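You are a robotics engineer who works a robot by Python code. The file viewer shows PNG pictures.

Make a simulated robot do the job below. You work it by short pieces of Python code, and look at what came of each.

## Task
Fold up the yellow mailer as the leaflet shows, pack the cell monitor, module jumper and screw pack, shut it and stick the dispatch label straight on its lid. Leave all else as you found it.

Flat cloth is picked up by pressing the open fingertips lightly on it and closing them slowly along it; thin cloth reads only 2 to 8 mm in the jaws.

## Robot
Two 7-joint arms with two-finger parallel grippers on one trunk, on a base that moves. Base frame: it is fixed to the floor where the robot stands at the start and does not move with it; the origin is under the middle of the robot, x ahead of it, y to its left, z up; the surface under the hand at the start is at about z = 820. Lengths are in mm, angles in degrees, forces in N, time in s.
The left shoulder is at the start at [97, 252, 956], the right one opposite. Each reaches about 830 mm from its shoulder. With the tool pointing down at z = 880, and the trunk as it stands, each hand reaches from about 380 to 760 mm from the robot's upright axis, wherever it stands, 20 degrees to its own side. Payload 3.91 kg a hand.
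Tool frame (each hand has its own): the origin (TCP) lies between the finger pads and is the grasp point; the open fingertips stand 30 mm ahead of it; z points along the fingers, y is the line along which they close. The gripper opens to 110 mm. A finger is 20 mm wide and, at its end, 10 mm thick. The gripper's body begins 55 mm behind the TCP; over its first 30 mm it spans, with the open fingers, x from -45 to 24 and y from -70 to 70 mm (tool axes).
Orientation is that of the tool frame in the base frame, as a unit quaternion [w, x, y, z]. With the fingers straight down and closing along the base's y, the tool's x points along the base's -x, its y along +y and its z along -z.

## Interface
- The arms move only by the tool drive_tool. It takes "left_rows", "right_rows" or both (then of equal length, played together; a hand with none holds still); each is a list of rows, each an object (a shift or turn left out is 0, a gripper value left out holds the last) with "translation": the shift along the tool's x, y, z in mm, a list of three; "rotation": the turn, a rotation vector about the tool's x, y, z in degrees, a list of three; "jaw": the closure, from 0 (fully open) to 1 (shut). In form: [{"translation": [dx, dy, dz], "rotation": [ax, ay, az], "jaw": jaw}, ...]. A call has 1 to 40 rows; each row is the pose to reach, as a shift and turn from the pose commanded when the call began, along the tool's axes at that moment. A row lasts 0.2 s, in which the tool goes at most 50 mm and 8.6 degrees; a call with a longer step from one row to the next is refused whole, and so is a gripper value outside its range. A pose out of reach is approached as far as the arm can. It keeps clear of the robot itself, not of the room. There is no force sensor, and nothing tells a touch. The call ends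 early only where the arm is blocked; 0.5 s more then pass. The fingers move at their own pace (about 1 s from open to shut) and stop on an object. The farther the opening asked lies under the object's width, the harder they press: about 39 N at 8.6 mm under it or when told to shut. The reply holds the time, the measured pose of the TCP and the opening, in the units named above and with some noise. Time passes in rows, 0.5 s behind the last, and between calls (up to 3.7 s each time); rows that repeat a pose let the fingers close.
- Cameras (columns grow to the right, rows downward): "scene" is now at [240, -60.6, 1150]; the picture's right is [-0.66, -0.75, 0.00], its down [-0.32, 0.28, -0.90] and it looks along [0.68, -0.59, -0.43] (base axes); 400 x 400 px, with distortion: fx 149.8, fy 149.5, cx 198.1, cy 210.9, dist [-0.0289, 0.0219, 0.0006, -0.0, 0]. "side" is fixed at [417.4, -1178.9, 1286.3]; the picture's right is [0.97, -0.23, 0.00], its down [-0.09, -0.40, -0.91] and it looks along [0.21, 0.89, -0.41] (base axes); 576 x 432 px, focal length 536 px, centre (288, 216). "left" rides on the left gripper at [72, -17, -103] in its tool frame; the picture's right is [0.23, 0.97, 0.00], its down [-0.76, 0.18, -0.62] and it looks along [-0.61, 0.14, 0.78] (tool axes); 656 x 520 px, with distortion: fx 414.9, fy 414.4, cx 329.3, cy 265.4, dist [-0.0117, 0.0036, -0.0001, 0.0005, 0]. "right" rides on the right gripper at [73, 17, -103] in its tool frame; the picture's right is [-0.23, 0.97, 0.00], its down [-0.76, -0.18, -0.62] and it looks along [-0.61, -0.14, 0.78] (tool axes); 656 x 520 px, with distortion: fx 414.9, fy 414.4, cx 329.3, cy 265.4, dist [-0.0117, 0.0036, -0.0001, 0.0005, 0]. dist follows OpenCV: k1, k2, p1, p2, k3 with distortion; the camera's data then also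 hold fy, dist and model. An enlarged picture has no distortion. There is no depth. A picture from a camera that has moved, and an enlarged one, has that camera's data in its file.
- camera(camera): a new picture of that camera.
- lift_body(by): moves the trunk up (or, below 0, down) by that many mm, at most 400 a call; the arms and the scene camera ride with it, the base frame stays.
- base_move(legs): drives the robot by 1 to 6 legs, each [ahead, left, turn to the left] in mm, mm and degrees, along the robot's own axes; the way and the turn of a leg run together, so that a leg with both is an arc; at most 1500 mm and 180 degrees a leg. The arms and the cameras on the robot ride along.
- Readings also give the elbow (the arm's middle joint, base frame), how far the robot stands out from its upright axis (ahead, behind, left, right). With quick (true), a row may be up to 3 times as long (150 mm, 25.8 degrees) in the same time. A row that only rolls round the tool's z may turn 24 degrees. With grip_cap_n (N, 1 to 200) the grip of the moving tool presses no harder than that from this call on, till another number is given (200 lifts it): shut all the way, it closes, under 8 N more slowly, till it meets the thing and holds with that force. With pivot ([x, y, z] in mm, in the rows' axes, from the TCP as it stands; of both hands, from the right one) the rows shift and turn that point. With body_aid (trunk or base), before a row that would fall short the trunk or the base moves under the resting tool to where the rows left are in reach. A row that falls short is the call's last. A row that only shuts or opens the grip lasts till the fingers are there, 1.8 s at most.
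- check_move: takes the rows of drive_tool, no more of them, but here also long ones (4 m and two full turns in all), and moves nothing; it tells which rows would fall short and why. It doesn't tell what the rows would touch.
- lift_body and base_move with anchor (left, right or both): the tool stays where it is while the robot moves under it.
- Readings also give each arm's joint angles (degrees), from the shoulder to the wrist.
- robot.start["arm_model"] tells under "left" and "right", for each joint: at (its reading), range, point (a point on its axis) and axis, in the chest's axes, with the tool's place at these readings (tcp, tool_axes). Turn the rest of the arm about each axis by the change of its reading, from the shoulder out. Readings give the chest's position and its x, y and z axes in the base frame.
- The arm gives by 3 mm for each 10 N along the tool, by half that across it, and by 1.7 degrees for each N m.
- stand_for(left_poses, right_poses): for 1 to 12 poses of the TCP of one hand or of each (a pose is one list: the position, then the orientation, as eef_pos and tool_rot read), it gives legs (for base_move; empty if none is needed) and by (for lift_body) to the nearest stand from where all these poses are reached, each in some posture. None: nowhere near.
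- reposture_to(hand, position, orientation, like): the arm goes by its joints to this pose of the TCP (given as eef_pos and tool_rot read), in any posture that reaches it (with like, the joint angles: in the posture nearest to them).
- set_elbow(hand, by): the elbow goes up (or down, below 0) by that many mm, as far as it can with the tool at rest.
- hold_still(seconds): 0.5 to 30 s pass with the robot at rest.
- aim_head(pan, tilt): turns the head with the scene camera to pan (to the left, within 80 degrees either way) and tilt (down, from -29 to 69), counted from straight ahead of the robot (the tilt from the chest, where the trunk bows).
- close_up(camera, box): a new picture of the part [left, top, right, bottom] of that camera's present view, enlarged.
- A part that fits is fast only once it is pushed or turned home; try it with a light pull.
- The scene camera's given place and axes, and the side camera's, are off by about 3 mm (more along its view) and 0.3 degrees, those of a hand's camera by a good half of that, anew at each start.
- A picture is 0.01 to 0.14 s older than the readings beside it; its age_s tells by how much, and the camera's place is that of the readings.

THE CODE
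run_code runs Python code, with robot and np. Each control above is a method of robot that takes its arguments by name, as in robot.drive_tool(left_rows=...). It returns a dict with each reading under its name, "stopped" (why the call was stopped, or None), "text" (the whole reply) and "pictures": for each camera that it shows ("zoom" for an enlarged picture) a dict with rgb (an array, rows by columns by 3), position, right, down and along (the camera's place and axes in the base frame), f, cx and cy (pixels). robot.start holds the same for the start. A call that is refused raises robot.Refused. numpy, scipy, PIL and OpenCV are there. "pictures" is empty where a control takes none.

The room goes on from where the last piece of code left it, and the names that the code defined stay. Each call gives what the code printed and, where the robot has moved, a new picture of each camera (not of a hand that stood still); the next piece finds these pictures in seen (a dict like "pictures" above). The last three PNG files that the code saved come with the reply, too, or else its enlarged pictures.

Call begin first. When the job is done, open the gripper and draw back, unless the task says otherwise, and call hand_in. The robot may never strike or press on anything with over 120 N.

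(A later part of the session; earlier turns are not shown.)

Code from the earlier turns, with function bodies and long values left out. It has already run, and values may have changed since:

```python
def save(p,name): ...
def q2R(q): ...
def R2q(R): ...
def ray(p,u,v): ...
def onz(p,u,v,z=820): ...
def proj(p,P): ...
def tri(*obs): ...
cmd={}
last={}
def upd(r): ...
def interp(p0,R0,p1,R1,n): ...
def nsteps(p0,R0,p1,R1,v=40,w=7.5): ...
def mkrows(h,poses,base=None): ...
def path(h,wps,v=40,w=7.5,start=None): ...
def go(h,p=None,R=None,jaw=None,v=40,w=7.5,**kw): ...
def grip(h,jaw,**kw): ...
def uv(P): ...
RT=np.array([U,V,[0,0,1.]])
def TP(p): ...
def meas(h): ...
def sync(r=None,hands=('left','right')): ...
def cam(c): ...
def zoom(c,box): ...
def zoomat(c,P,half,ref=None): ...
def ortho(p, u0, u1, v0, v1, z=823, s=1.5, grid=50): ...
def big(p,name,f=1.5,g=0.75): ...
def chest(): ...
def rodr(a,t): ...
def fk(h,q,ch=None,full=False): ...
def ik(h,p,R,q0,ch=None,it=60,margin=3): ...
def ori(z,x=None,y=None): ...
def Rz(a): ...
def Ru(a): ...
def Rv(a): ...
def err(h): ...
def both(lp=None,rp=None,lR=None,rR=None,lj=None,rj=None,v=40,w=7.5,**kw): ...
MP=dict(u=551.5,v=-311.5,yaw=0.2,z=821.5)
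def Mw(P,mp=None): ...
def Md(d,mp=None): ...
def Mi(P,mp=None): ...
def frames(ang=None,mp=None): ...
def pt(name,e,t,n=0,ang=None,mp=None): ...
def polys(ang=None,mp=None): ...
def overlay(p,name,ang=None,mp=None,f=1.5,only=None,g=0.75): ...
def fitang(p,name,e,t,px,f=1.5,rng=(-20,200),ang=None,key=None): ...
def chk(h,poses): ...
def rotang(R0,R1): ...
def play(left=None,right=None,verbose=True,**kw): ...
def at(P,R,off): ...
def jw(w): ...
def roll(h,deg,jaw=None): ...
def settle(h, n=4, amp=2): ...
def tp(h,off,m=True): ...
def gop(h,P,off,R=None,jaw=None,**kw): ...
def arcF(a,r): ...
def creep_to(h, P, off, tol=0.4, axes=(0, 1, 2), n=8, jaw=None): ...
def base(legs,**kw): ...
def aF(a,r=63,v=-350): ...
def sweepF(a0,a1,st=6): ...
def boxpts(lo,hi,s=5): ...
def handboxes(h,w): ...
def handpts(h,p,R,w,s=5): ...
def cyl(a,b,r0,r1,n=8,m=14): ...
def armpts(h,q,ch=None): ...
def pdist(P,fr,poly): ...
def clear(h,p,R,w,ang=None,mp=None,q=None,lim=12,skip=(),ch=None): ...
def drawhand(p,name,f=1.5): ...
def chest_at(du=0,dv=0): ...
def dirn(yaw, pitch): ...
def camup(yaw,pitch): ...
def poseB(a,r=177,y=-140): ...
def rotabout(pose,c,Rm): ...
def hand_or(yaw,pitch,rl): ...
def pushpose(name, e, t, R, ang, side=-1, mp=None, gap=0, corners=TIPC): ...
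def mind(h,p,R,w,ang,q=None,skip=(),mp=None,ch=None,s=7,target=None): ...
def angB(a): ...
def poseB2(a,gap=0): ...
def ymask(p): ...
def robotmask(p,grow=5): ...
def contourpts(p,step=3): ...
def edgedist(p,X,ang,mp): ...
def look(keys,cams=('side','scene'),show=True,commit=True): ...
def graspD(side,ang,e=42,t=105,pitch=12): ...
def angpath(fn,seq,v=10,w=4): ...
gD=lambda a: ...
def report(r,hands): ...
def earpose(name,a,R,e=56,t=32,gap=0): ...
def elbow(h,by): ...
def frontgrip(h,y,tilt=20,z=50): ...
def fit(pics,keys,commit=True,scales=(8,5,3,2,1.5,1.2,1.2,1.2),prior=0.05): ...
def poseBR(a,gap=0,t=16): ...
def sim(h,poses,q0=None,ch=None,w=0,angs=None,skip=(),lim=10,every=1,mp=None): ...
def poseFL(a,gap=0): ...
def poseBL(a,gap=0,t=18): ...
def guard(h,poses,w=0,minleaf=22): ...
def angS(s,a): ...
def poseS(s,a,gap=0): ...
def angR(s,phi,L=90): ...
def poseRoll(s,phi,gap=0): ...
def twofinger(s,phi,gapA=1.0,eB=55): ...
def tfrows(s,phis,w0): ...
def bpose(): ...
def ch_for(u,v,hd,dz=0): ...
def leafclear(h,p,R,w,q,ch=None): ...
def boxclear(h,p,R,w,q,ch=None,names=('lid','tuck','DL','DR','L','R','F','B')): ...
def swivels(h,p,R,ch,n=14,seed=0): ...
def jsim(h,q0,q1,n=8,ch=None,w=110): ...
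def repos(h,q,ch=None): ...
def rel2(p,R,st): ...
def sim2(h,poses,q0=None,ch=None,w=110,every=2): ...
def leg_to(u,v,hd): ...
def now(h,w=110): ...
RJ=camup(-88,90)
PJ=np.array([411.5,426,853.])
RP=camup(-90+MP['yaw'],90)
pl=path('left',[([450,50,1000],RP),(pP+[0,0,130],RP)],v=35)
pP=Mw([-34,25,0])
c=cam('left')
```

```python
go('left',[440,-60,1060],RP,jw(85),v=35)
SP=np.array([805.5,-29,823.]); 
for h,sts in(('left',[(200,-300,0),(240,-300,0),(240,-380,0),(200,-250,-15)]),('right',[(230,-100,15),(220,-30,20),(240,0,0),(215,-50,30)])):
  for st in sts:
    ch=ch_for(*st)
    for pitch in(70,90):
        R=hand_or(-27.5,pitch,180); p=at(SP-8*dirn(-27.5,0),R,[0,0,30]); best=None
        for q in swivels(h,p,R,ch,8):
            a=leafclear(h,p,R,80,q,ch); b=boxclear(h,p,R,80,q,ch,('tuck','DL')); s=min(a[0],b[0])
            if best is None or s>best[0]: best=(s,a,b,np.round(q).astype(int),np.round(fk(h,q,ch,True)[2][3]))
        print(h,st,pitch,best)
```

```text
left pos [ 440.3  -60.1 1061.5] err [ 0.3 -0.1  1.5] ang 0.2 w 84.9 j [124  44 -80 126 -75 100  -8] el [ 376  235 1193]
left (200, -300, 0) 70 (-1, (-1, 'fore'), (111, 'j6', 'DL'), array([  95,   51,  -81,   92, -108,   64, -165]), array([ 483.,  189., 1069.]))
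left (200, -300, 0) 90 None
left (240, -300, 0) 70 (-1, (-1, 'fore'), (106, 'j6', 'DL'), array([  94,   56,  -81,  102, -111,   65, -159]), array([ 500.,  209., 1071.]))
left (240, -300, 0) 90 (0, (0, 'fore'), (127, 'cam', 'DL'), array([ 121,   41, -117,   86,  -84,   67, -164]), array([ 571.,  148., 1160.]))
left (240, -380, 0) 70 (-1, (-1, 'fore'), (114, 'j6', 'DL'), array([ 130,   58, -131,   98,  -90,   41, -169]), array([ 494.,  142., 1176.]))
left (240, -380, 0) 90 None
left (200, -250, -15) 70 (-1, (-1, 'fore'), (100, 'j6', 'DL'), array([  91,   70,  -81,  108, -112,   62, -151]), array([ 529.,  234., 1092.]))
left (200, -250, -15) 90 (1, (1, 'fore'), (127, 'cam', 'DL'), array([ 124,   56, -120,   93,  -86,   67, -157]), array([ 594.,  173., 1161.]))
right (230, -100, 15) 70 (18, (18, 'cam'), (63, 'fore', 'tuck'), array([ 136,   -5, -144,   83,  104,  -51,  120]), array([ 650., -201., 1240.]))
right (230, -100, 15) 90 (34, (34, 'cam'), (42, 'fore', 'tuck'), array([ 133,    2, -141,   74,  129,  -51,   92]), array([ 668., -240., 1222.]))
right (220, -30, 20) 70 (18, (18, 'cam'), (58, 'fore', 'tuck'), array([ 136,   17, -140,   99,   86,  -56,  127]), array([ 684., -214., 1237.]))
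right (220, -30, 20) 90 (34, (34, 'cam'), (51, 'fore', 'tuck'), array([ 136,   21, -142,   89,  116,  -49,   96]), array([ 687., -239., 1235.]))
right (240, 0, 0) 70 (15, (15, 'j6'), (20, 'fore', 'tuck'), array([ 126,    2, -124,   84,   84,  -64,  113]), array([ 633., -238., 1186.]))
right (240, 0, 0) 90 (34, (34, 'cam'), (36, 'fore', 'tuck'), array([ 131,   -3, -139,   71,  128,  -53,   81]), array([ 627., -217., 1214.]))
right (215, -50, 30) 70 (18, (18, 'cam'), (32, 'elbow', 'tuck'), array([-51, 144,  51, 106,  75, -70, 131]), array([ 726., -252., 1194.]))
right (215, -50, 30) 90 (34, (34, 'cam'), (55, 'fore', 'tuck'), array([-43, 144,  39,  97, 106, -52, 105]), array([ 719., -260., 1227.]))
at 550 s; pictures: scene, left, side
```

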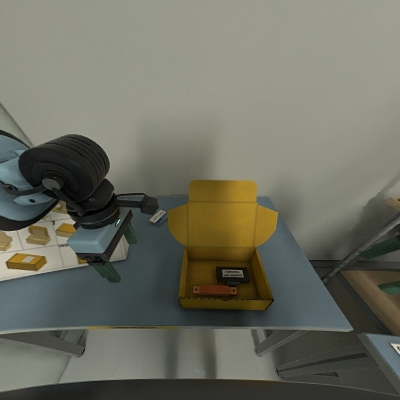

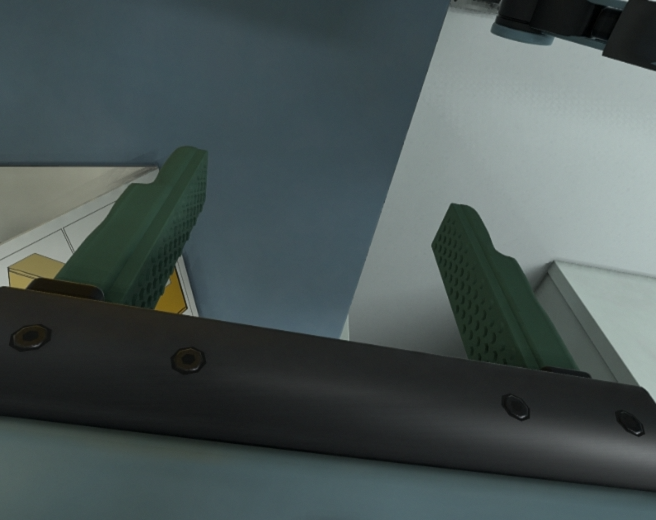

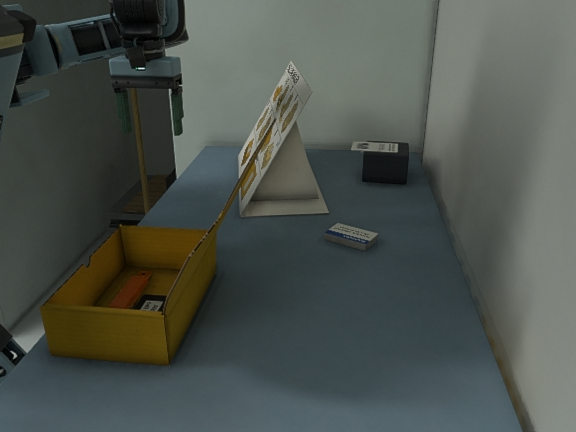

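```python
SB=(225,-85,16); chB=ch_for(*SB)
jsim('left',last['left_joint angles'],last['left_joint angles'],1,chB,85)
RS=camup(-27.5,88); pS=at(SP+5*dirn(-27.5,0),RS,[0,0,30])
PA,RA=np.array([760,-110,1165.]),camup(-10,50)
pc,Rc=rel2(PA,RA,SB); print(pc)
pl0=path('right',[(pc,Rc,jw(85))]); q=sim2('right',pl0,every=4,w=85)
plB=path('right',[([815,-50,1080],camup(-20,72)),(pS+[0,0,110],RS),(pS,RS)],start=(PA,RA))
q=sim2('right',plB,q,chB,w=85)
```

```text
0.00 [ 544.  179. 1059.] z [-0.  0. -1.] el [ 402.  447. 1191.] wr [ 545.  179. 1249.] (56, 'f-') (256, 'cam', 'DL') []
1.00 [ 544.  179. 1059.] z [-0.  0. -1.] el [ 402.  447. 1191.] wr [ 545.  179. 1249.] (56, 'f-') (256, 'cam', 'DL') []
[ 569.2 -397.5 1165. ]
0 [ 442. -617. 1041.] e0 [134  93 -94 125 -73  83 -29] el [ 140 -816 1149] (671, 'f-') (177, 'f+', 'DR')
4 [ 484. -544. 1082.] e0 [137  80 -91 132 -87  78  19] el [ 205 -805 1177] (582, 'f-') (138, 'f+', 'DR')
8 [ 527. -471. 1124.] e0 [ 141   59  -91  130 -100   88   67] el [ 305 -750 1230] (509, 'f-') (120, 'f-', 'DR')
12 [ 569. -398. 1165.] e0 [ 144   34  -93  114 -102  102  101] el [ 382 -642 1284] (441, 'f-') (86, 'f-', 'tuck')
0 [ 774.  -95. 1144.] e0 [ 141   32  -93  108 -100  101  101] el [ 656 -380 1273] (136, 'body') (91, 'f+', 'tuck')
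2 [ 801.  -65. 1101.] e0 [135  26 -94  95 -96  98 100] el [ 671 -345 1247] (107, 'body') (92, 'up', 'tuck')
4 [ 813.  -44. 1041.] e0 [128  23 -94  85 -92  94 100] el [ 682 -322 1210] (90, 'body') (56, 'up', 'tuck')
6 [809. -31. 963.] e0 [119  21 -94  79 -89  88 101] el [ 688 -314 1161] (83, 'j6') (6, 'up', 'tuck')
8 [809. -31. 890.] e0 [113  21 -97  78 -93  82 101] el [ 688 -310 1125] (67, 'j6') (0, 'elbow', 'tuck')
9 [809. -31. 853.] e0 [109  20 -98  76 -95  79 101] el [ 686 -306 1106] (73, 'j6') (1, 'elbow', 'tuck')
at 550 s; pictures: none, as the robot has not moved
```

```python
r=upd(robot.lift_body(by=90)); upd(robot.hold_still(seconds=1)); sync(); print(r['stopped'],chest(),last['trunk travel left (down, up)'],meas('left')[0],meas('right')[0])
def swivel_to(h,p,R,q,zel,ch=None):
    q=np.array(q,float)
    for it in range(60):
        pc,Rc,pts,axs=fk(h,q,ch,True); J=np.vstack([np.cross(axs,pc-pts).T,200*axs.T]); nv=np.linalg.svd(J)[2][-1]
        dz=sum(nv[i]*np.cross(axs[i],pts[3]-pts[i])[2] for i in range(3)); e=zel-pts[3][2]
        if abs(e)<2 or abs(dz)<15: break
        q,_=ik(h,p,R,q+np.degrees(nv*np.clip(e/dz,-0.06,0.06)),ch)
    return q
for SB in((225,-85,16),(230,-60,20),(250,-70,20)):
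    chB=ch_for(*SB); print(SB)
    jsim('left',last['left_joint angles'],last['left_joint angles'],1,chB,85)
    q,e=ik('right',pS,RS,[109,20,-98,76,-95,79,101],chB)
    for zel in(1200,1240,1280):
        q=swivel_to('right',pS,RS,q,zel,chB); print('  ',np.round(q),np.round(fk('right',q,chB,True)[2][3]),leafclear('right',pS,RS,85,q,chB),boxclear('right',pS,RS,85,q,chB))
```

```text
None (array([  56.8, -230.1, 1252.5]), array([[ 1. , -0. ,  0.2],
       [ 0. ,  1. ,  0. ],
       [-0.2,  0. ,  1. ]])) [-500.0, 14.0] [ 440.5  -59.3 1148.7] [ 430.  -634.2 1121.1]
(225, -85, 16)
0.00 [ 544.  179. 1151.] z [ 0.  0. -1.] el [ 381.  420. 1237.] wr [ 543.  179. 1341.] (102, 'f-') (316, 'cam', 'DL') []
1.00 [ 544.  179. 1151.] z [ 0.  0. -1.] el [ 381.  420. 1237.] wr [ 543.  179. 1341.] (102, 'f-') (316, 'cam', 'DL') []
   [  96.    2. -132.   47.  -64.   56.   82.] [ 625. -225. 1200.] (77, 'j6') (25, 'fore', 'tuck')
   [  99.   -1. -144.   47.  -50.   52.   79.] [ 621. -209. 1214.] (77, 'j6') (39, 'fore', 'tuck')
   [  99.   -1. -144.   47.  -50.   52.   79.] [ 621. -209. 1214.] (77, 'j6') (39, 'fore', 'tuck')
(230, -60, 20)
0.00 [ 529.  226. 1151.] z [ 0.  0. -1.] el [ 350.  455. 1237.] wr [ 529.  226. 1341.] (106, 'f-') (351, 'cam', 'DL') []
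1.00 [ 529.  226. 1151.] z [ 0.  0. -1.] el [ 350.  455. 1237.] wr [ 529.  226. 1341.] (106, 'f-') (351, 'cam', 'DL') []
   [  94.   17. -121.   62.  -82.   59.   92.] [ 659. -252. 1198.] (73, 'j6') (21, 'fore', 'tuck')
   [ 103.    9. -143.   62.  -59.   47.   87.] [ 656. -214. 1240.] (75, 'j6') (54, 'fore', 'tuck')
   [ 103.    9. -144.   62.  -58.   46.   87.] [ 655. -212. 1241.] (75, 'j6') (55, 'fore', 'tuck')
(250, -70, 20)
0.00 [ 549.  216. 1151.] z [ 0.  0. -1.] el [ 370.  445. 1237.] wr [ 549.  216. 1341.] (90, 'f-') (340, 'cam', 'DL') []
1.00 [ 549.  216. 1151.] z [ 0.  0. -1.] el [ 370.  445. 1237.] wr [ 549.  216. 1341.] (90, 'f-') (340, 'cam', 'DL') []
   [  95.   17. -120.   67.  -84.   59.   97.] [ 679. -263. 1200.] (73, 'j6') (29, 'fore', 'tuck')
   [ 103.   11. -139.   67.  -66.   48.   94.] [ 677. -229. 1240.] (73, 'j6') (52, 'fore', 'tuck')
   [ 105.    8. -144.   67.  -60.   45.   92.] [ 675. -219. 1249.] (73, 'j6') (59, 'fore', 'tuck')
at 553 s; pictures: scene, right, left, side
```

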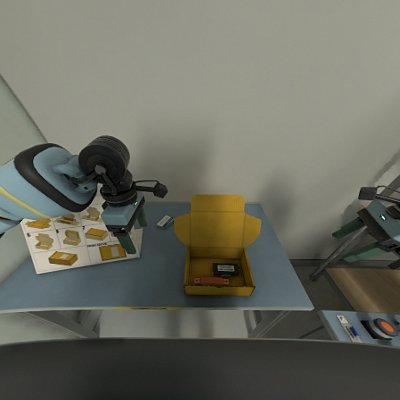

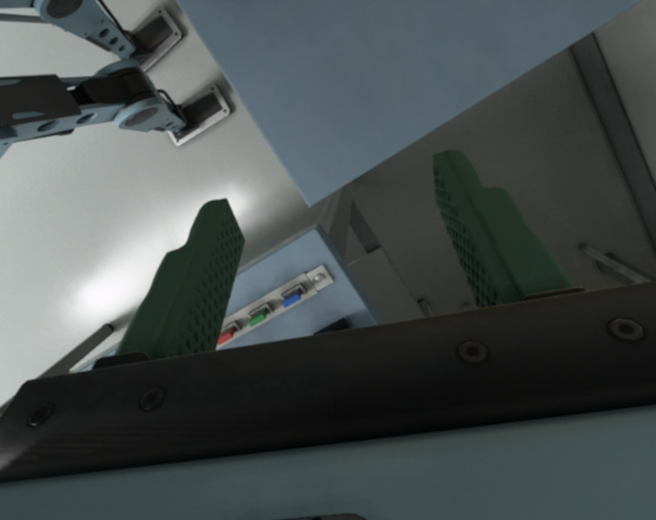

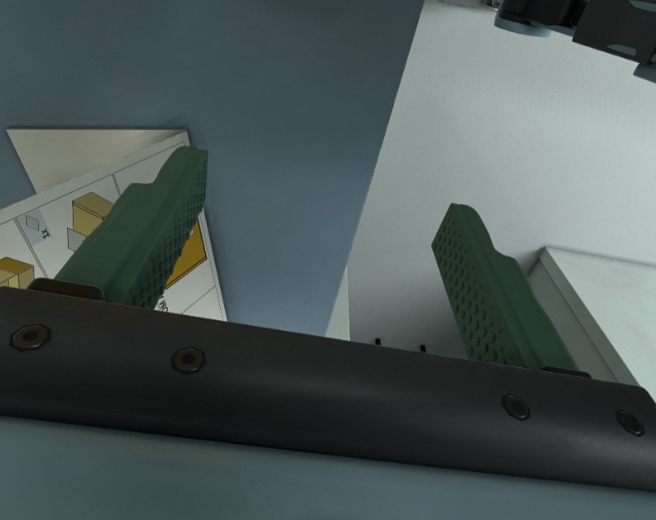

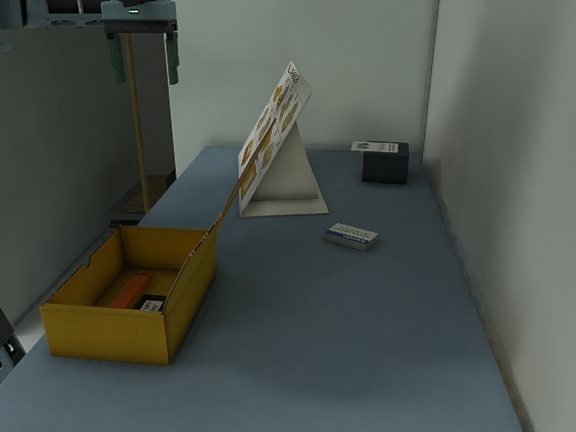

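```python
SB=(240,-55,22); chB=ch_for(*SB)
PA,RA=np.array([790,-70,1180.]),camup(-20,72)
pc,Rc=rel2(PA,RA,SB); print(pc)
pl0=path('right',[(cmd['right'][0]+[20,30,60],None,jw(85)),(pc,Rc)]); q=sim2('right',pl0,every=4,w=85)
play(right=pl0); now('right',85)
base([leg_to(80,-60,22)]); 
base([leg_to(*SB)]); print(bpose()); now('right',85); now('left',85)
```

```text
[ 566.4 -445.9 1180. ]
0 [ 440. -619. 1151.] e0 [ 76  81 -49 113 -74  91 -37] el [ 153 -807 1237] (710, 'f-') (217, 'f+', 'DR')
4 [ 473. -573. 1181.] e0 [ 83  71 -49 115 -83  95  -4] el [ 208 -789 1229] (648, 'f-') (203, 'f+', 'DR')
8 [ 504. -530. 1181.] e0 [ 87  61 -53 116 -95 100  34] el [ 263 -759 1225] (585, 'f-') (184, 'f+', 'DR')
12 [ 535. -488. 1180.] e0 [  92   48  -59  111 -105  109   67] el [ 322 -709 1228] (538, 'f-') (135, 'f-', 'tuck')
16 [ 566. -446. 1180.] e0 [ 101   36  -72   98 -105  112   98] el [ 364 -653 1262] (491, 'body') (91, 'f-', 'tuck')
right pos [ 564.1 -446.3 1180.8] err [-2.3 -0.4  0.8] ang 0.2 w 85.4 j [112  38 -85  99 -98 104 100] el [ 358 -661 1300]
right leaf (492, 'body') box (93, 'f-', 'tuck') umax 613 vmax -344
base None [ 48.  -61.5   0. ] 2.2 []
base None [241.5 -54.    0. ] 2.5 []
(array([241.8, -54. ]), 22.1)
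right leaf (143, 'f-') box (128, 'f+', 'tuck') umax 847 vmax 8
left leaf (103, 'f-') box (364, 'cam', 'DL') umax 598 vmax 522
at 563 s; pictures: scene, right, left, side
```

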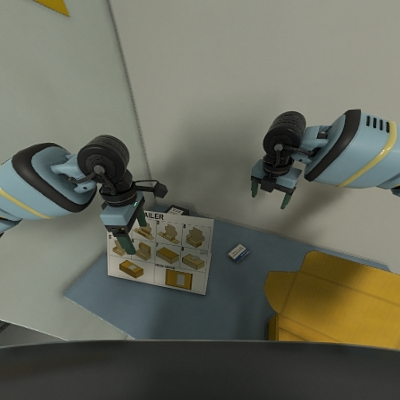

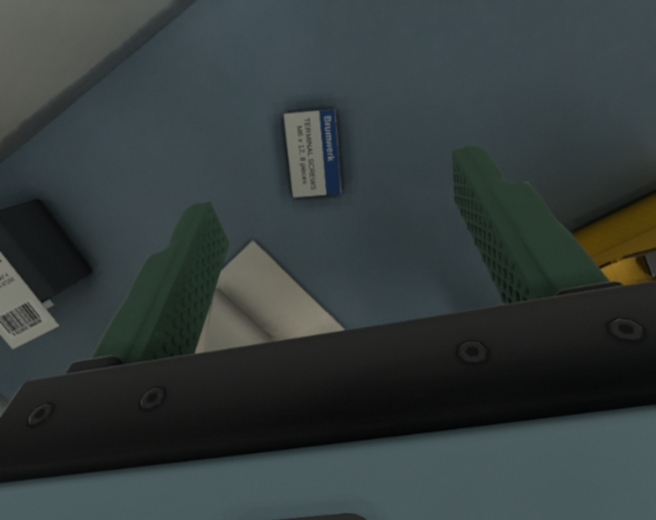

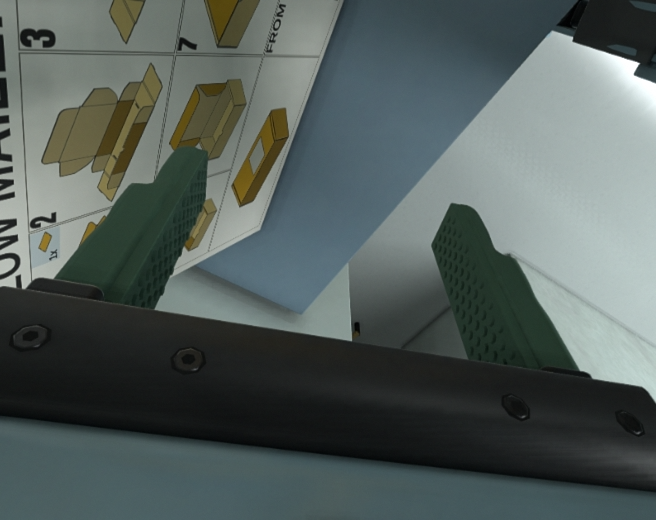

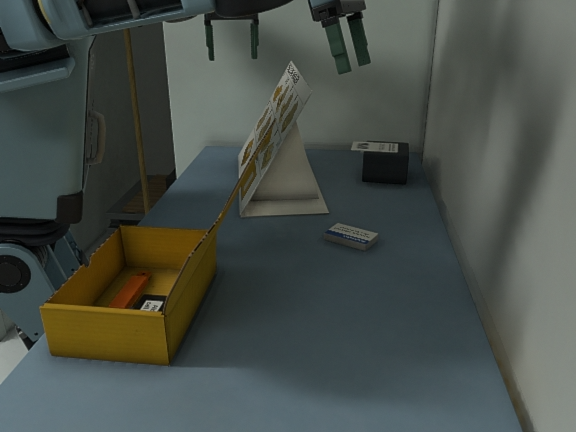

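```python
pl=path('right',[(pS+[0,-10,220],RS)]); sim2('right',pl,w=85); play(right=pl)
el=RT@last['right_elbow']; q=swivel_to('right',*cmd['right'],last['right_joint angles'],1500); print(np.round(q),fk('right',q,full=True)[2][3])
elbow('right',min(100,fk('right',q,full=True)[2][3][2]-el[2]-8)); now('right',85)
pl=path('right',[(pS+[0,0,100],RS),(pS+[0,0,22],RS),(pS,RS)]); sim2('right',pl,w=85,every=1)
```

```text
0 [ 795.  -59. 1145.] e0 [108  37 -85  95 -97 101 101] el [ 679 -339 1282] (129, 'f-') (126, 'elbow', 'tuck')
2 [ 809.  -41. 1073.] e0 [100  34 -85  85 -93  94 100] el [ 683 -321 1242] (108, 'body') (87, 'up', 'tuck')
right pos [ 809.5  -41.8 1072.2] err [ 0.5 -0.9 -0.8] ang 0.3 w 85.4 j [ 99  34 -85  84 -94  95 100] el [ 680 -322 1241]
[ 134.   19. -144.   85.  -50.   59.   88.] [ 645.3 -262.6 1403.7]
right elbow [ 670. -304. 1338.] [ 121.   30. -120.   84.  -72.   74.   97.] None err [ 0.9 -1.1 -1.1]
right leaf (109, 'body') box (139, 'f+', 'tuck') umax 894 vmax 25
0 [ 809.  -38. 1043.] e0 [ 119   29 -121   84  -73   71   98] el [ 676 -301 1325] (95, 'body') (137, 'body', 'tuck')
1 [ 809.  -36. 1013.] e0 [ 116   28 -122   83  -75   68   99] el [ 679 -294 1310] (89, 'body') (119, 'fore', 'tuck')
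2 [809. -33. 983.] e0 [ 113   27 -123   82  -77   65   99] el [ 682 -287 1295] (86, 'body') (101, 'fore', 'tuck')
3 [809. -31. 953.] e0 [ 109   26 -124   80  -78   63   99] el [ 684 -279 1278] (78, 'j6') (85, 'fore', 'tuck')
4 [809. -31. 914.] e0 [ 105   24 -125   77  -80   60   99] el [ 685 -270 1255] (68, 'j6') (65, 'fore', 'tuck')
5 [809. -31. 875.] e0 [ 101   22 -125   73  -81   57   98] el [ 684 -260 1230] (68, 'j6') (47, 'fore', 'tuck')
6 [809. -31. 853.] e0 [  98   21 -126   71  -81   55   97] el [ 683 -254 1215] (73, 'j6') (38, 'fore', 'tuck')
at 566 s; pictures: scene, right, side
```

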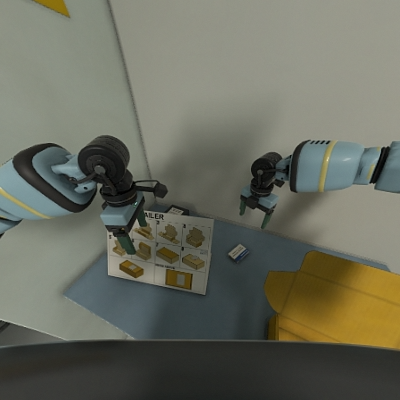

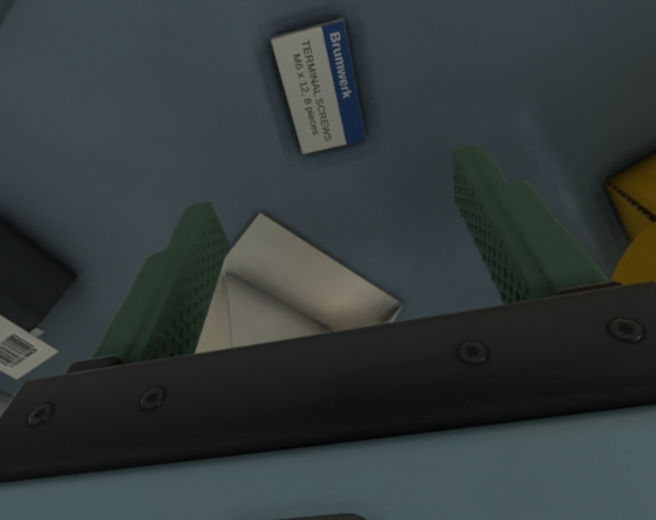

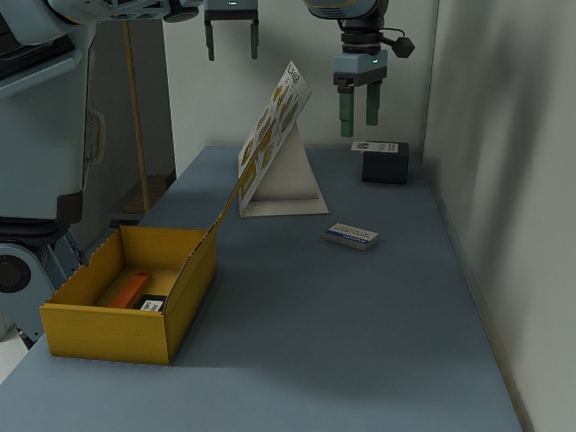

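```python
go('right',pS+[0,0,100],RS,v=30); elbow('right',30); now('right',85)
go('right',pS+[0,0,22],RS,v=20); upd(robot.hold_still(seconds=1)); now('right',85)
c=cam('right'); save(ortho(c,730,890,-120,60,z=834,s=3.5,grid=20),'a.png')
```

```text
right pos [809.5 -31.5 953. ] err [ 0.5 -0.7  0. ] ang 0.3 w 85.4 j [ 109   26 -122   80  -79   64   99] el [ 682 -279 1274]
right elbow [ 681. -257. 1308.] [ 116.   21. -136.   80.  -67.   56.   96.] None err [ 0.6 -0.6 -0.2]
right leaf (78, 'j6') box (99, 'fore', 'tuck') umax 893 vmax 35
right pos [809.5 -31.4 874.5] err [ 0.5 -0.5 -0.5] ang 0.2 w 85.4 j [ 100   23 -124   73  -82   58   98] el [ 683 -264 1223]
right leaf (68, 'j6') box (45, 'fore', 'tuck') umax 893 vmax 36
at 571 s; pictures: scene, right, side, a.png
```

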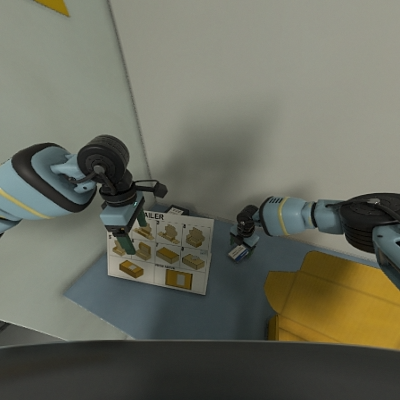

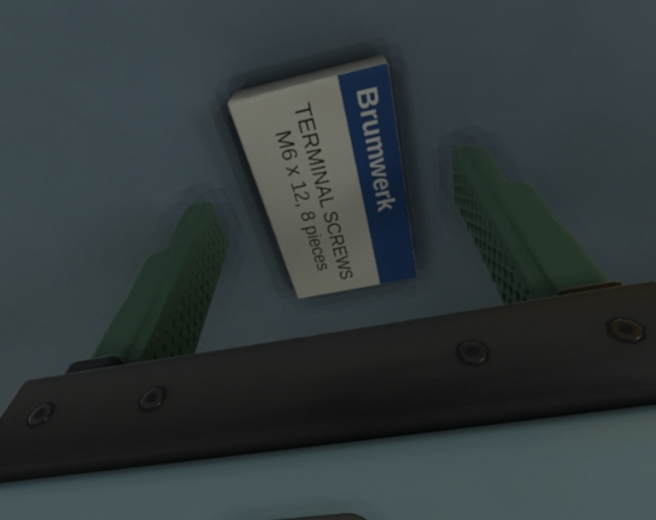

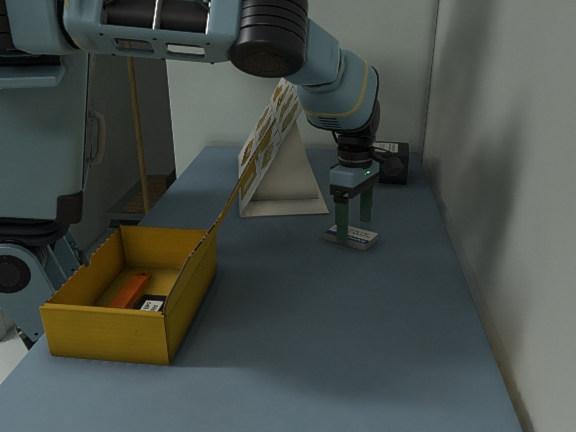

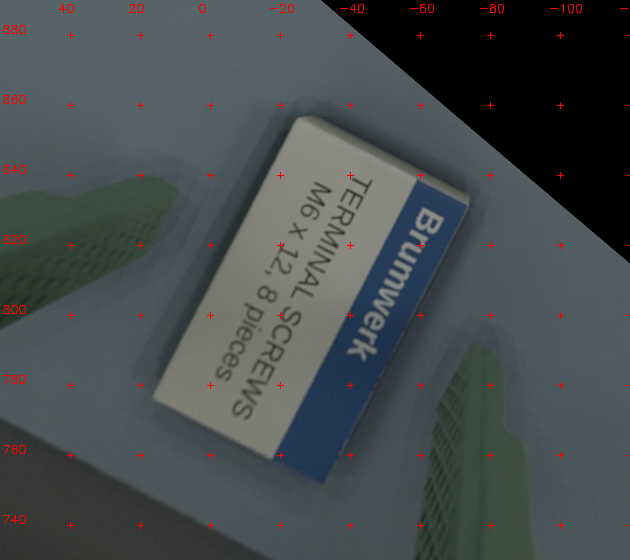

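```python
go('right',pS,RS,v=6); now('right',85)
grip('right',1,grip_cap_n=20)
go('right',pS+[0,0,60],RS,v=15); now('right',55)
pl=path('right',[(pS+[0,-10,220],RS),([790,-70,1180.],camup(-20,72))],v=35); sim2('right',pl,w=55); play(right=pl)
```

```text
right pos [808.5 -29.7 851.9] err [-0.5  1.1 -1.1] ang 0.3 w 85.4 j [  97   22 -124   70  -82   56   97] el [ 682 -255 1208]
right leaf (71, 'j6') box (36, 'fore', 'tuck') umax 892 vmax 37
right pos [808.3 -30.  851.8] err [-0.7  0.8 -1.2] ang 0.3 w 54.1 j [  97   22 -124   70  -82   56   97] el [ 682 -254 1210]
right pos [808.9 -30.8 912.2] err [-0.1 -0.  -0.8] ang 0.3 w 54.5 j [ 104   25 -122   77  -81   61   98] el [ 685 -274 1249]
right leaf (70, 'j6') box (61, 'fore', 'tuck') umax 893 vmax 35
0 [809. -33. 945.] e0 [ 108   27 -122   80  -80   64   99] el [ 684 -282 1267] (77, 'j6') (77, 'fore', 'tuck')
2 [ 809.  -37. 1009.] e0 [ 114   29 -120   83  -77   69   99] el [ 680 -297 1302] (90, 'body') (113, 'fore', 'tuck')
4 [ 809.  -41. 1073.] e0 [ 120   30 -118   85  -73   75   98] el [ 673 -309 1333] (108, 'body') (141, 'body', 'tuck')
6 [ 800.  -55. 1126.] e0 [ 128   32 -118   93  -77   79  100] el [ 658 -326 1370] (129, 'f-') (140, 'f+', 'tuck')
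8 [ 790.  -70. 1180.] e0 [ 136   34 -118   99  -81   82  100] el [ 641 -341 1402] (152, 'f-') (140, 'f+', 'tuck')
right pos [ 788.1  -70.5 1181.3] err [-1.9 -0.5  1.3] ang 0.3 w 54.5 j [ 137   34 -119   99  -80   82  100] el [ 640 -343 1401]
at 578 s; pictures: scene, right, side
```

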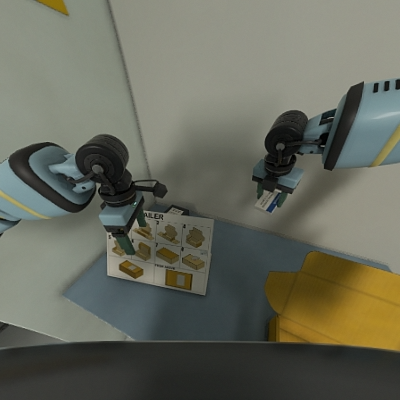

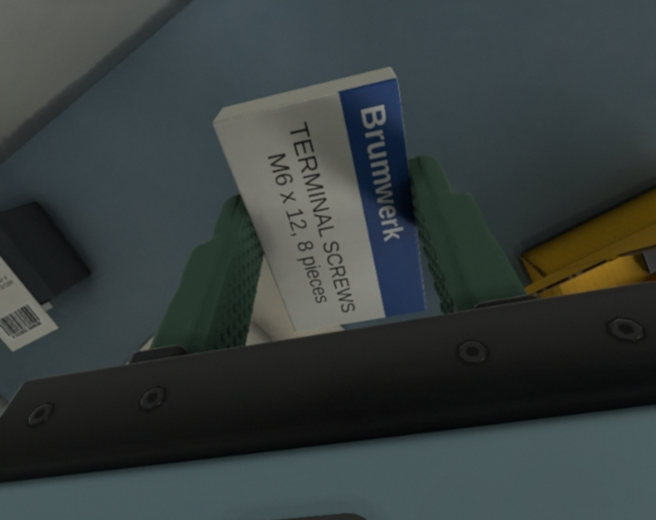

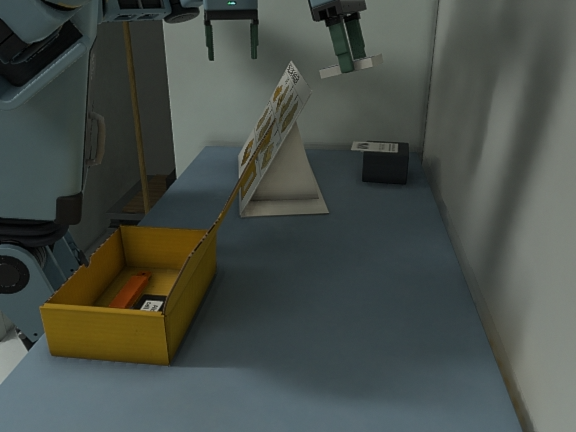

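```python
base([leg_to(40,-55,22)]); base([leg_to(40,-55,0)]); base([leg_to(40,-230,0)])
pl=path('right',[([450,-400,1130],camup(20,85))]); sim2('right',pl,w=55,every=4); play(right=pl)
r=upd(robot.lift_body(by=-90)); upd(robot.hold_still(seconds=1)); sync(); print(meas('left')[0],meas('right')[0]); now('left',85); now('right',55)
RP=camup(180+MP['yaw'],88)
pl=path('right',[([455,-330,1020],camup(100,88)),([480,-245,1000],RP),([508,-240,940],RP),([515,-240,857],RP)])
sim('right',pl,w=68,every=3,lim=25)
```

```text
base None [ 40.7 -53.5   0. ] 2.8 []
base None [ 44.3 -56.2   0. ] -19.6 []
base None [  40.  -224.4    0. ] -19.6 []
0 [ 529. -443. 1174.] e0 [ 137   35 -118  102  -80   81   95] el [ 298 -651 1401] (501, 'body') (129, 'f-', 'tuck')
4 [ 490. -422. 1152.] e0 [ 134   39 -115  110  -78   78   73] el [ 294 -670 1385] (496, 'f-') (165, 'f-', 'tuck')
8 [ 450. -400. 1130.] e0 [ 131   41 -112  116  -75   76   49] el [ 297 -678 1367] (487, 'f-') (182, 'f+', 'DR')
right pos [ 451.4 -399.7 1131.7] err [1.4 0.3 1.7] ang 0.2 w 54.5 j [ 130   41 -111  115  -75   77   49] el [ 298 -678 1362]
[ 416.2  -59.5 1060.6] [ 449.8 -401.3 1040.7]
left leaf (218, 'elbow') box (161, 'f-', 'DL') umax 477 vmax 279
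right leaf (462, 'f-') box (109, 'f+', 'R') umax 547 vmax -338
0 [ 450. -395. 1039.] e0 [115  44 -73 124 -85 101  53] el [ 358 -690 1149] [] 
3 [ 452. -375. 1033.] e0 [114  41 -73 122 -85 101  32] el [ 370 -674 1144] [] 
6 [ 453. -356. 1028.] e0 [113  37 -73 120 -86 101  12] el [ 382 -656 1140] [] 
9 [ 455. -336. 1022.] e0 [113  33 -74 117 -86 102  -9] el [ 394 -637 1136] [] 
12 [ 460. -315. 1016.] e0 [112  29 -75 114 -87 102 -29] el [ 404 -615 1132] [] 
15 [ 466. -291. 1011.] e0 [112  25 -75 110 -88 102 -51] el [ 414 -591 1129] [] 
18 [ 473. -268. 1005.] e0 [112  20 -76 105 -89 102 -72] el [ 421 -566 1128] [] 
21 [ 480. -245. 1000.] e0 [112  16 -77 101 -90 102 -94] el [ 427 -542 1127] [] 
24 [ 510. -240.  912.] e0 [ 105   15  -83   93  -99   95 -101] el [ 423 -534 1085] ['f+/FL 18', 'f+/BL 14', 'f+/L 16', 'f+/L1 10', 'f+/L2 10'] 
26 [ 515. -240.  857.] e0 [ 101   14  -87   90 -103   90 -103] el [ 418 -531 1058] ['f+/base 4', 'f+/FL 18', 'f+/BL 9', 'f+/L 13', 'f+/L1 7', 'f+/L2 6', 'f+/table 7', 'f-/base 4', 'f-/table 7', 'body/BL 14', 'body/lid 22', 'body/L 12', 'body/L1 11', 'body/L2 11']
at 592 s; pictures: scene, right, left, side
```

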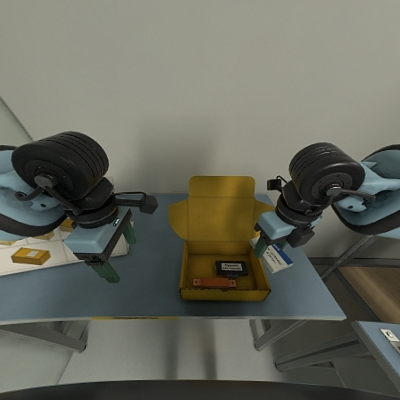

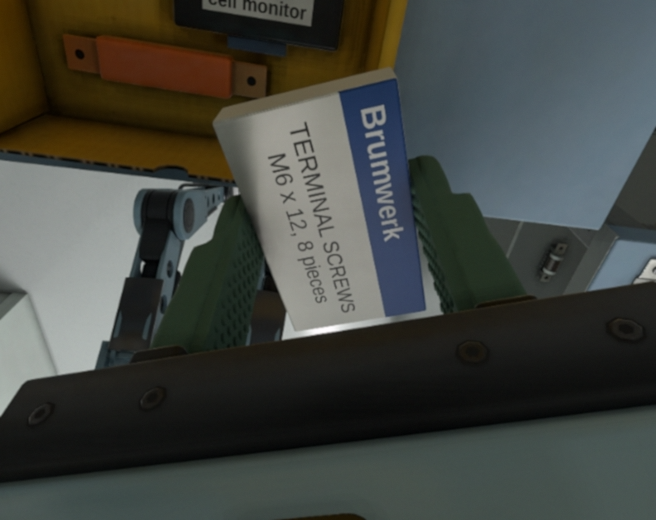

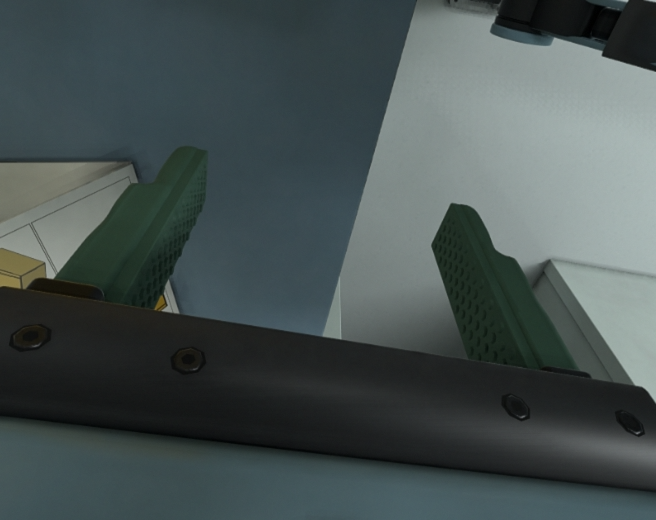

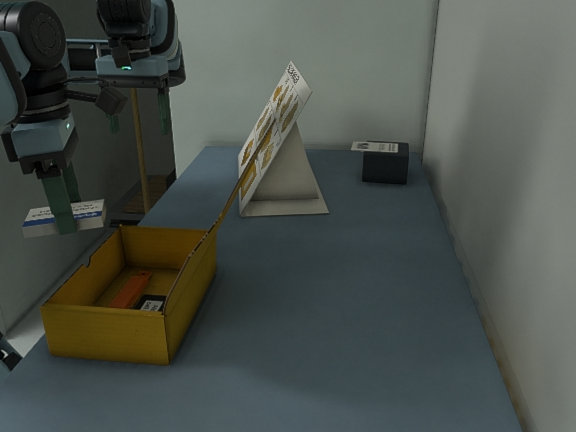

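```python
go('left',[430,60,1040])
play(right=path('right',[([455,-330,1020],camup(100,88)),([480,-245,1000],RP),([506,-240,950],RP)],v=30,w=7.5))
go('right',[512,-240,890],RP,v=15); go('right',[516,-240,878],RP,v=6)
c=cam('right'); big(c,'a.png',1.4)
zs=zoomat('scene',Mw([0,30,20]),45); big(zs,'b.png',2)
```

```text
left pos [ 430.3   58.9 1040.5] err [ 0.3 -1.1  0.5] ang 0.0 w 84.9 j [113  64 -70 126 -81 104 -28] el [ 272  312 1146]
right pos [ 507.3 -238.4  948.6] err [ 1.3  1.6 -1.4] ang 0.4 w 54.5 j [110  14 -83  94 -94  96 -99] el [ 430 -533 1112]
right pos [ 512.6 -239.4  891. ] err [0.6 0.6 1. ] ang 0.2 w 54.5 j [ 105   14  -87   92  -99   92 -101] el [ 425 -532 1081]
right pos [ 517.8 -241.1  878.4] err [ 1.8 -1.1  0.4] ang 0.3 w 54.5 j [ 104   14  -87   91 -100   91 -102] el [ 425 -532 1074]
at 601 s; pictures: scene, right, left, side, a.png, b.png
```

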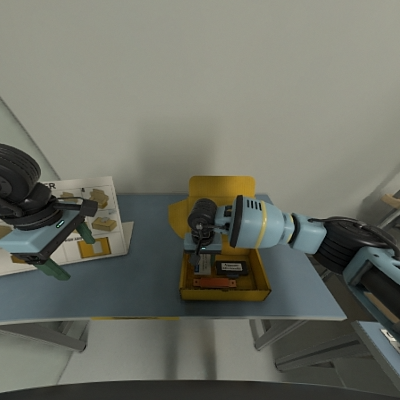

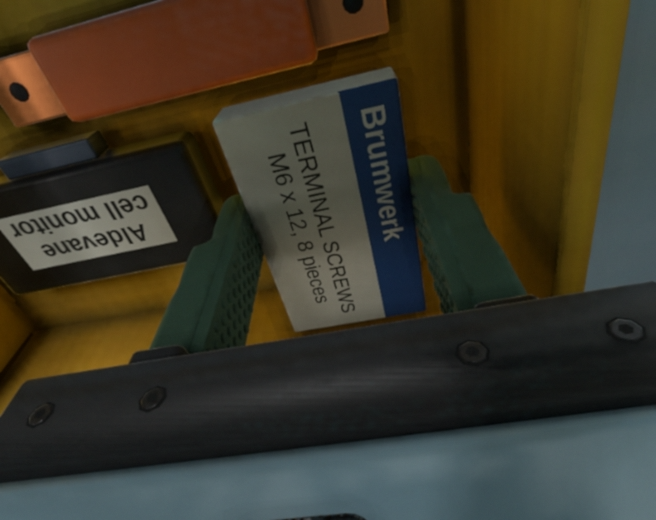

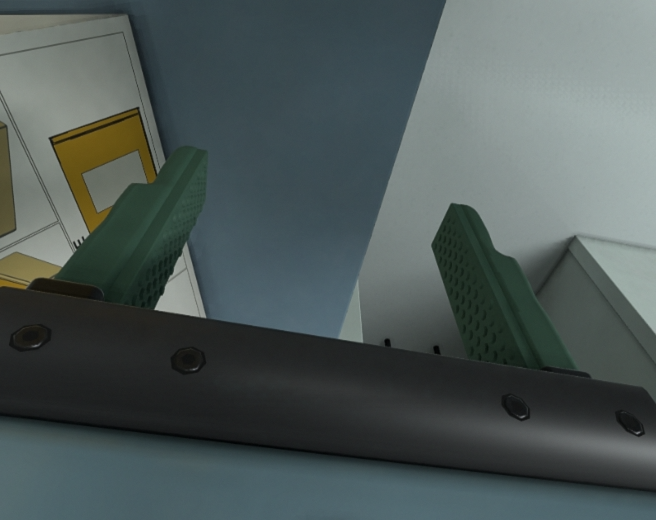

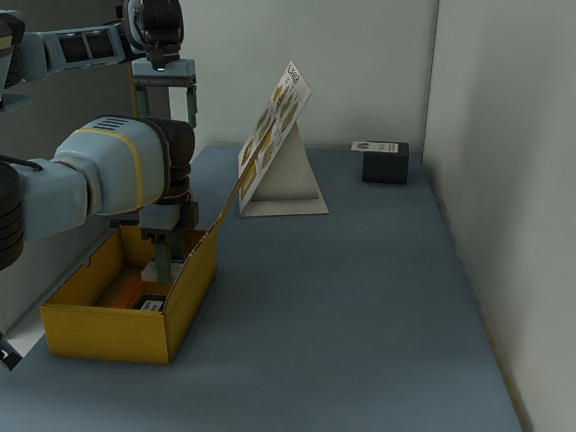

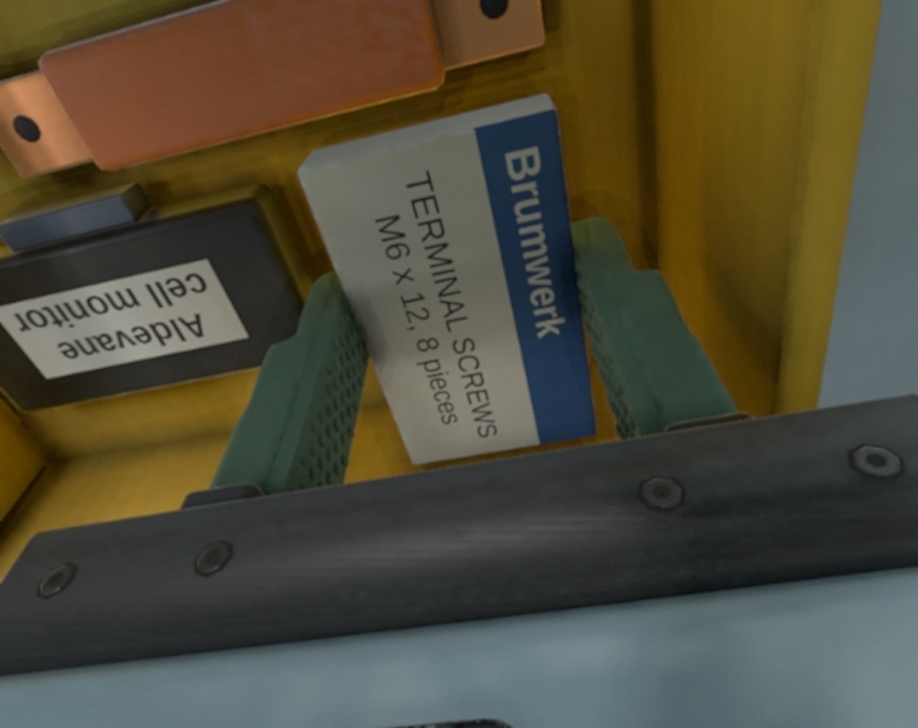

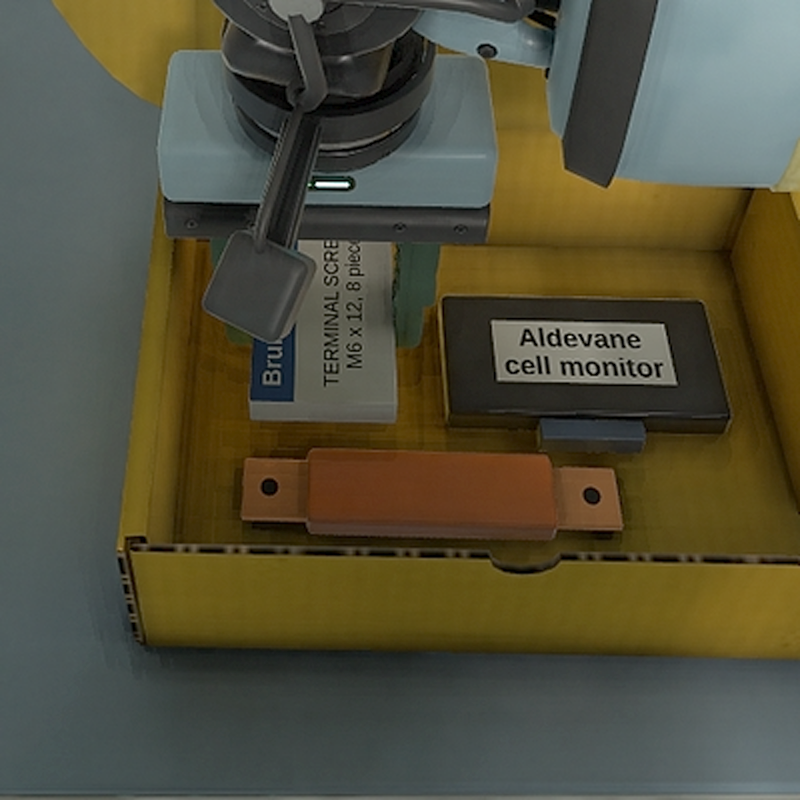

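```python
f=1.4; zt=878.4-852+834
print('pack',[onz(c,x/f,y/f,zt) for x,y in[(299,177),(555,110),(596,434),(414,463)]])
print('jumper',[onz(c,x/f,y/f,837) for x,y in[(100,170),(443,85)]],'monitor',[onz(c,x/f,y/f,837) for x,y in[(253,197),(305,320)]],'back wall foot',onz(c,380/f,405/f,823))
go('right',[515.5,-239,866],RP,v=5); go('right',[515.5,-239,855.5],RP,v=4)
grip('right',jw(63))
go('right',[512,-239,900],RP,v=12); go('right',[480,-250,1010],RP,v=25)
c=cam('right'); save(ortho(c,390,600,-440,-160,z=837,s=3,grid=20),'a.png')
```

```text
pack [array([ 478.2, -265.3,  860.4]), array([ 478.5, -210.5,  860.4]), array([ 567.4, -212.9,  860.4]), array([ 566.2, -267.1,  860.4])]
jumper [array([ 469.6, -322.3,  837. ]), array([ 472.5, -232.8,  837. ])] monitor [array([ 485.7, -287.6,  837. ]), array([ 523.6, -289.6,  837. ])] back wall foot [ 570.8 -284.4  823. ]
right pos [ 517.9 -237.9  866.7] err [2.4 1.1 0.7] ang 0.3 w 54.5 j [ 103   14  -88   90 -101   90 -102] el [ 424 -529 1068]
right pos [ 517.7 -239.2  854.8] err [ 2.2 -0.2 -0.7] ang 0.4 w 54.5 j [ 102   14  -89   89 -102   89 -103] el [ 421 -529 1064]
right pos [ 517.7 -239.2  854.7] err [ 2.2 -0.2 -0.8] ang 0.4 w 63.3 j [ 102   14  -89   89 -102   88 -103] el [ 421 -529 1064]
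right pos [ 512.2 -238.4  899.9] err [ 0.2  0.6 -0.1] ang 0.4 w 63.3 j [ 106   14  -86   92  -98   92 -101] el [ 426 -531 1082]
right pos [ 480.4 -249.6 1010.7] err [0.4 0.4 0.7] ang 0.3 w 63.3 j [116  17 -80 101 -86 100 -94] el [ 427 -545 1147]
at 606 s; pictures: scene, right, side, a.png
```

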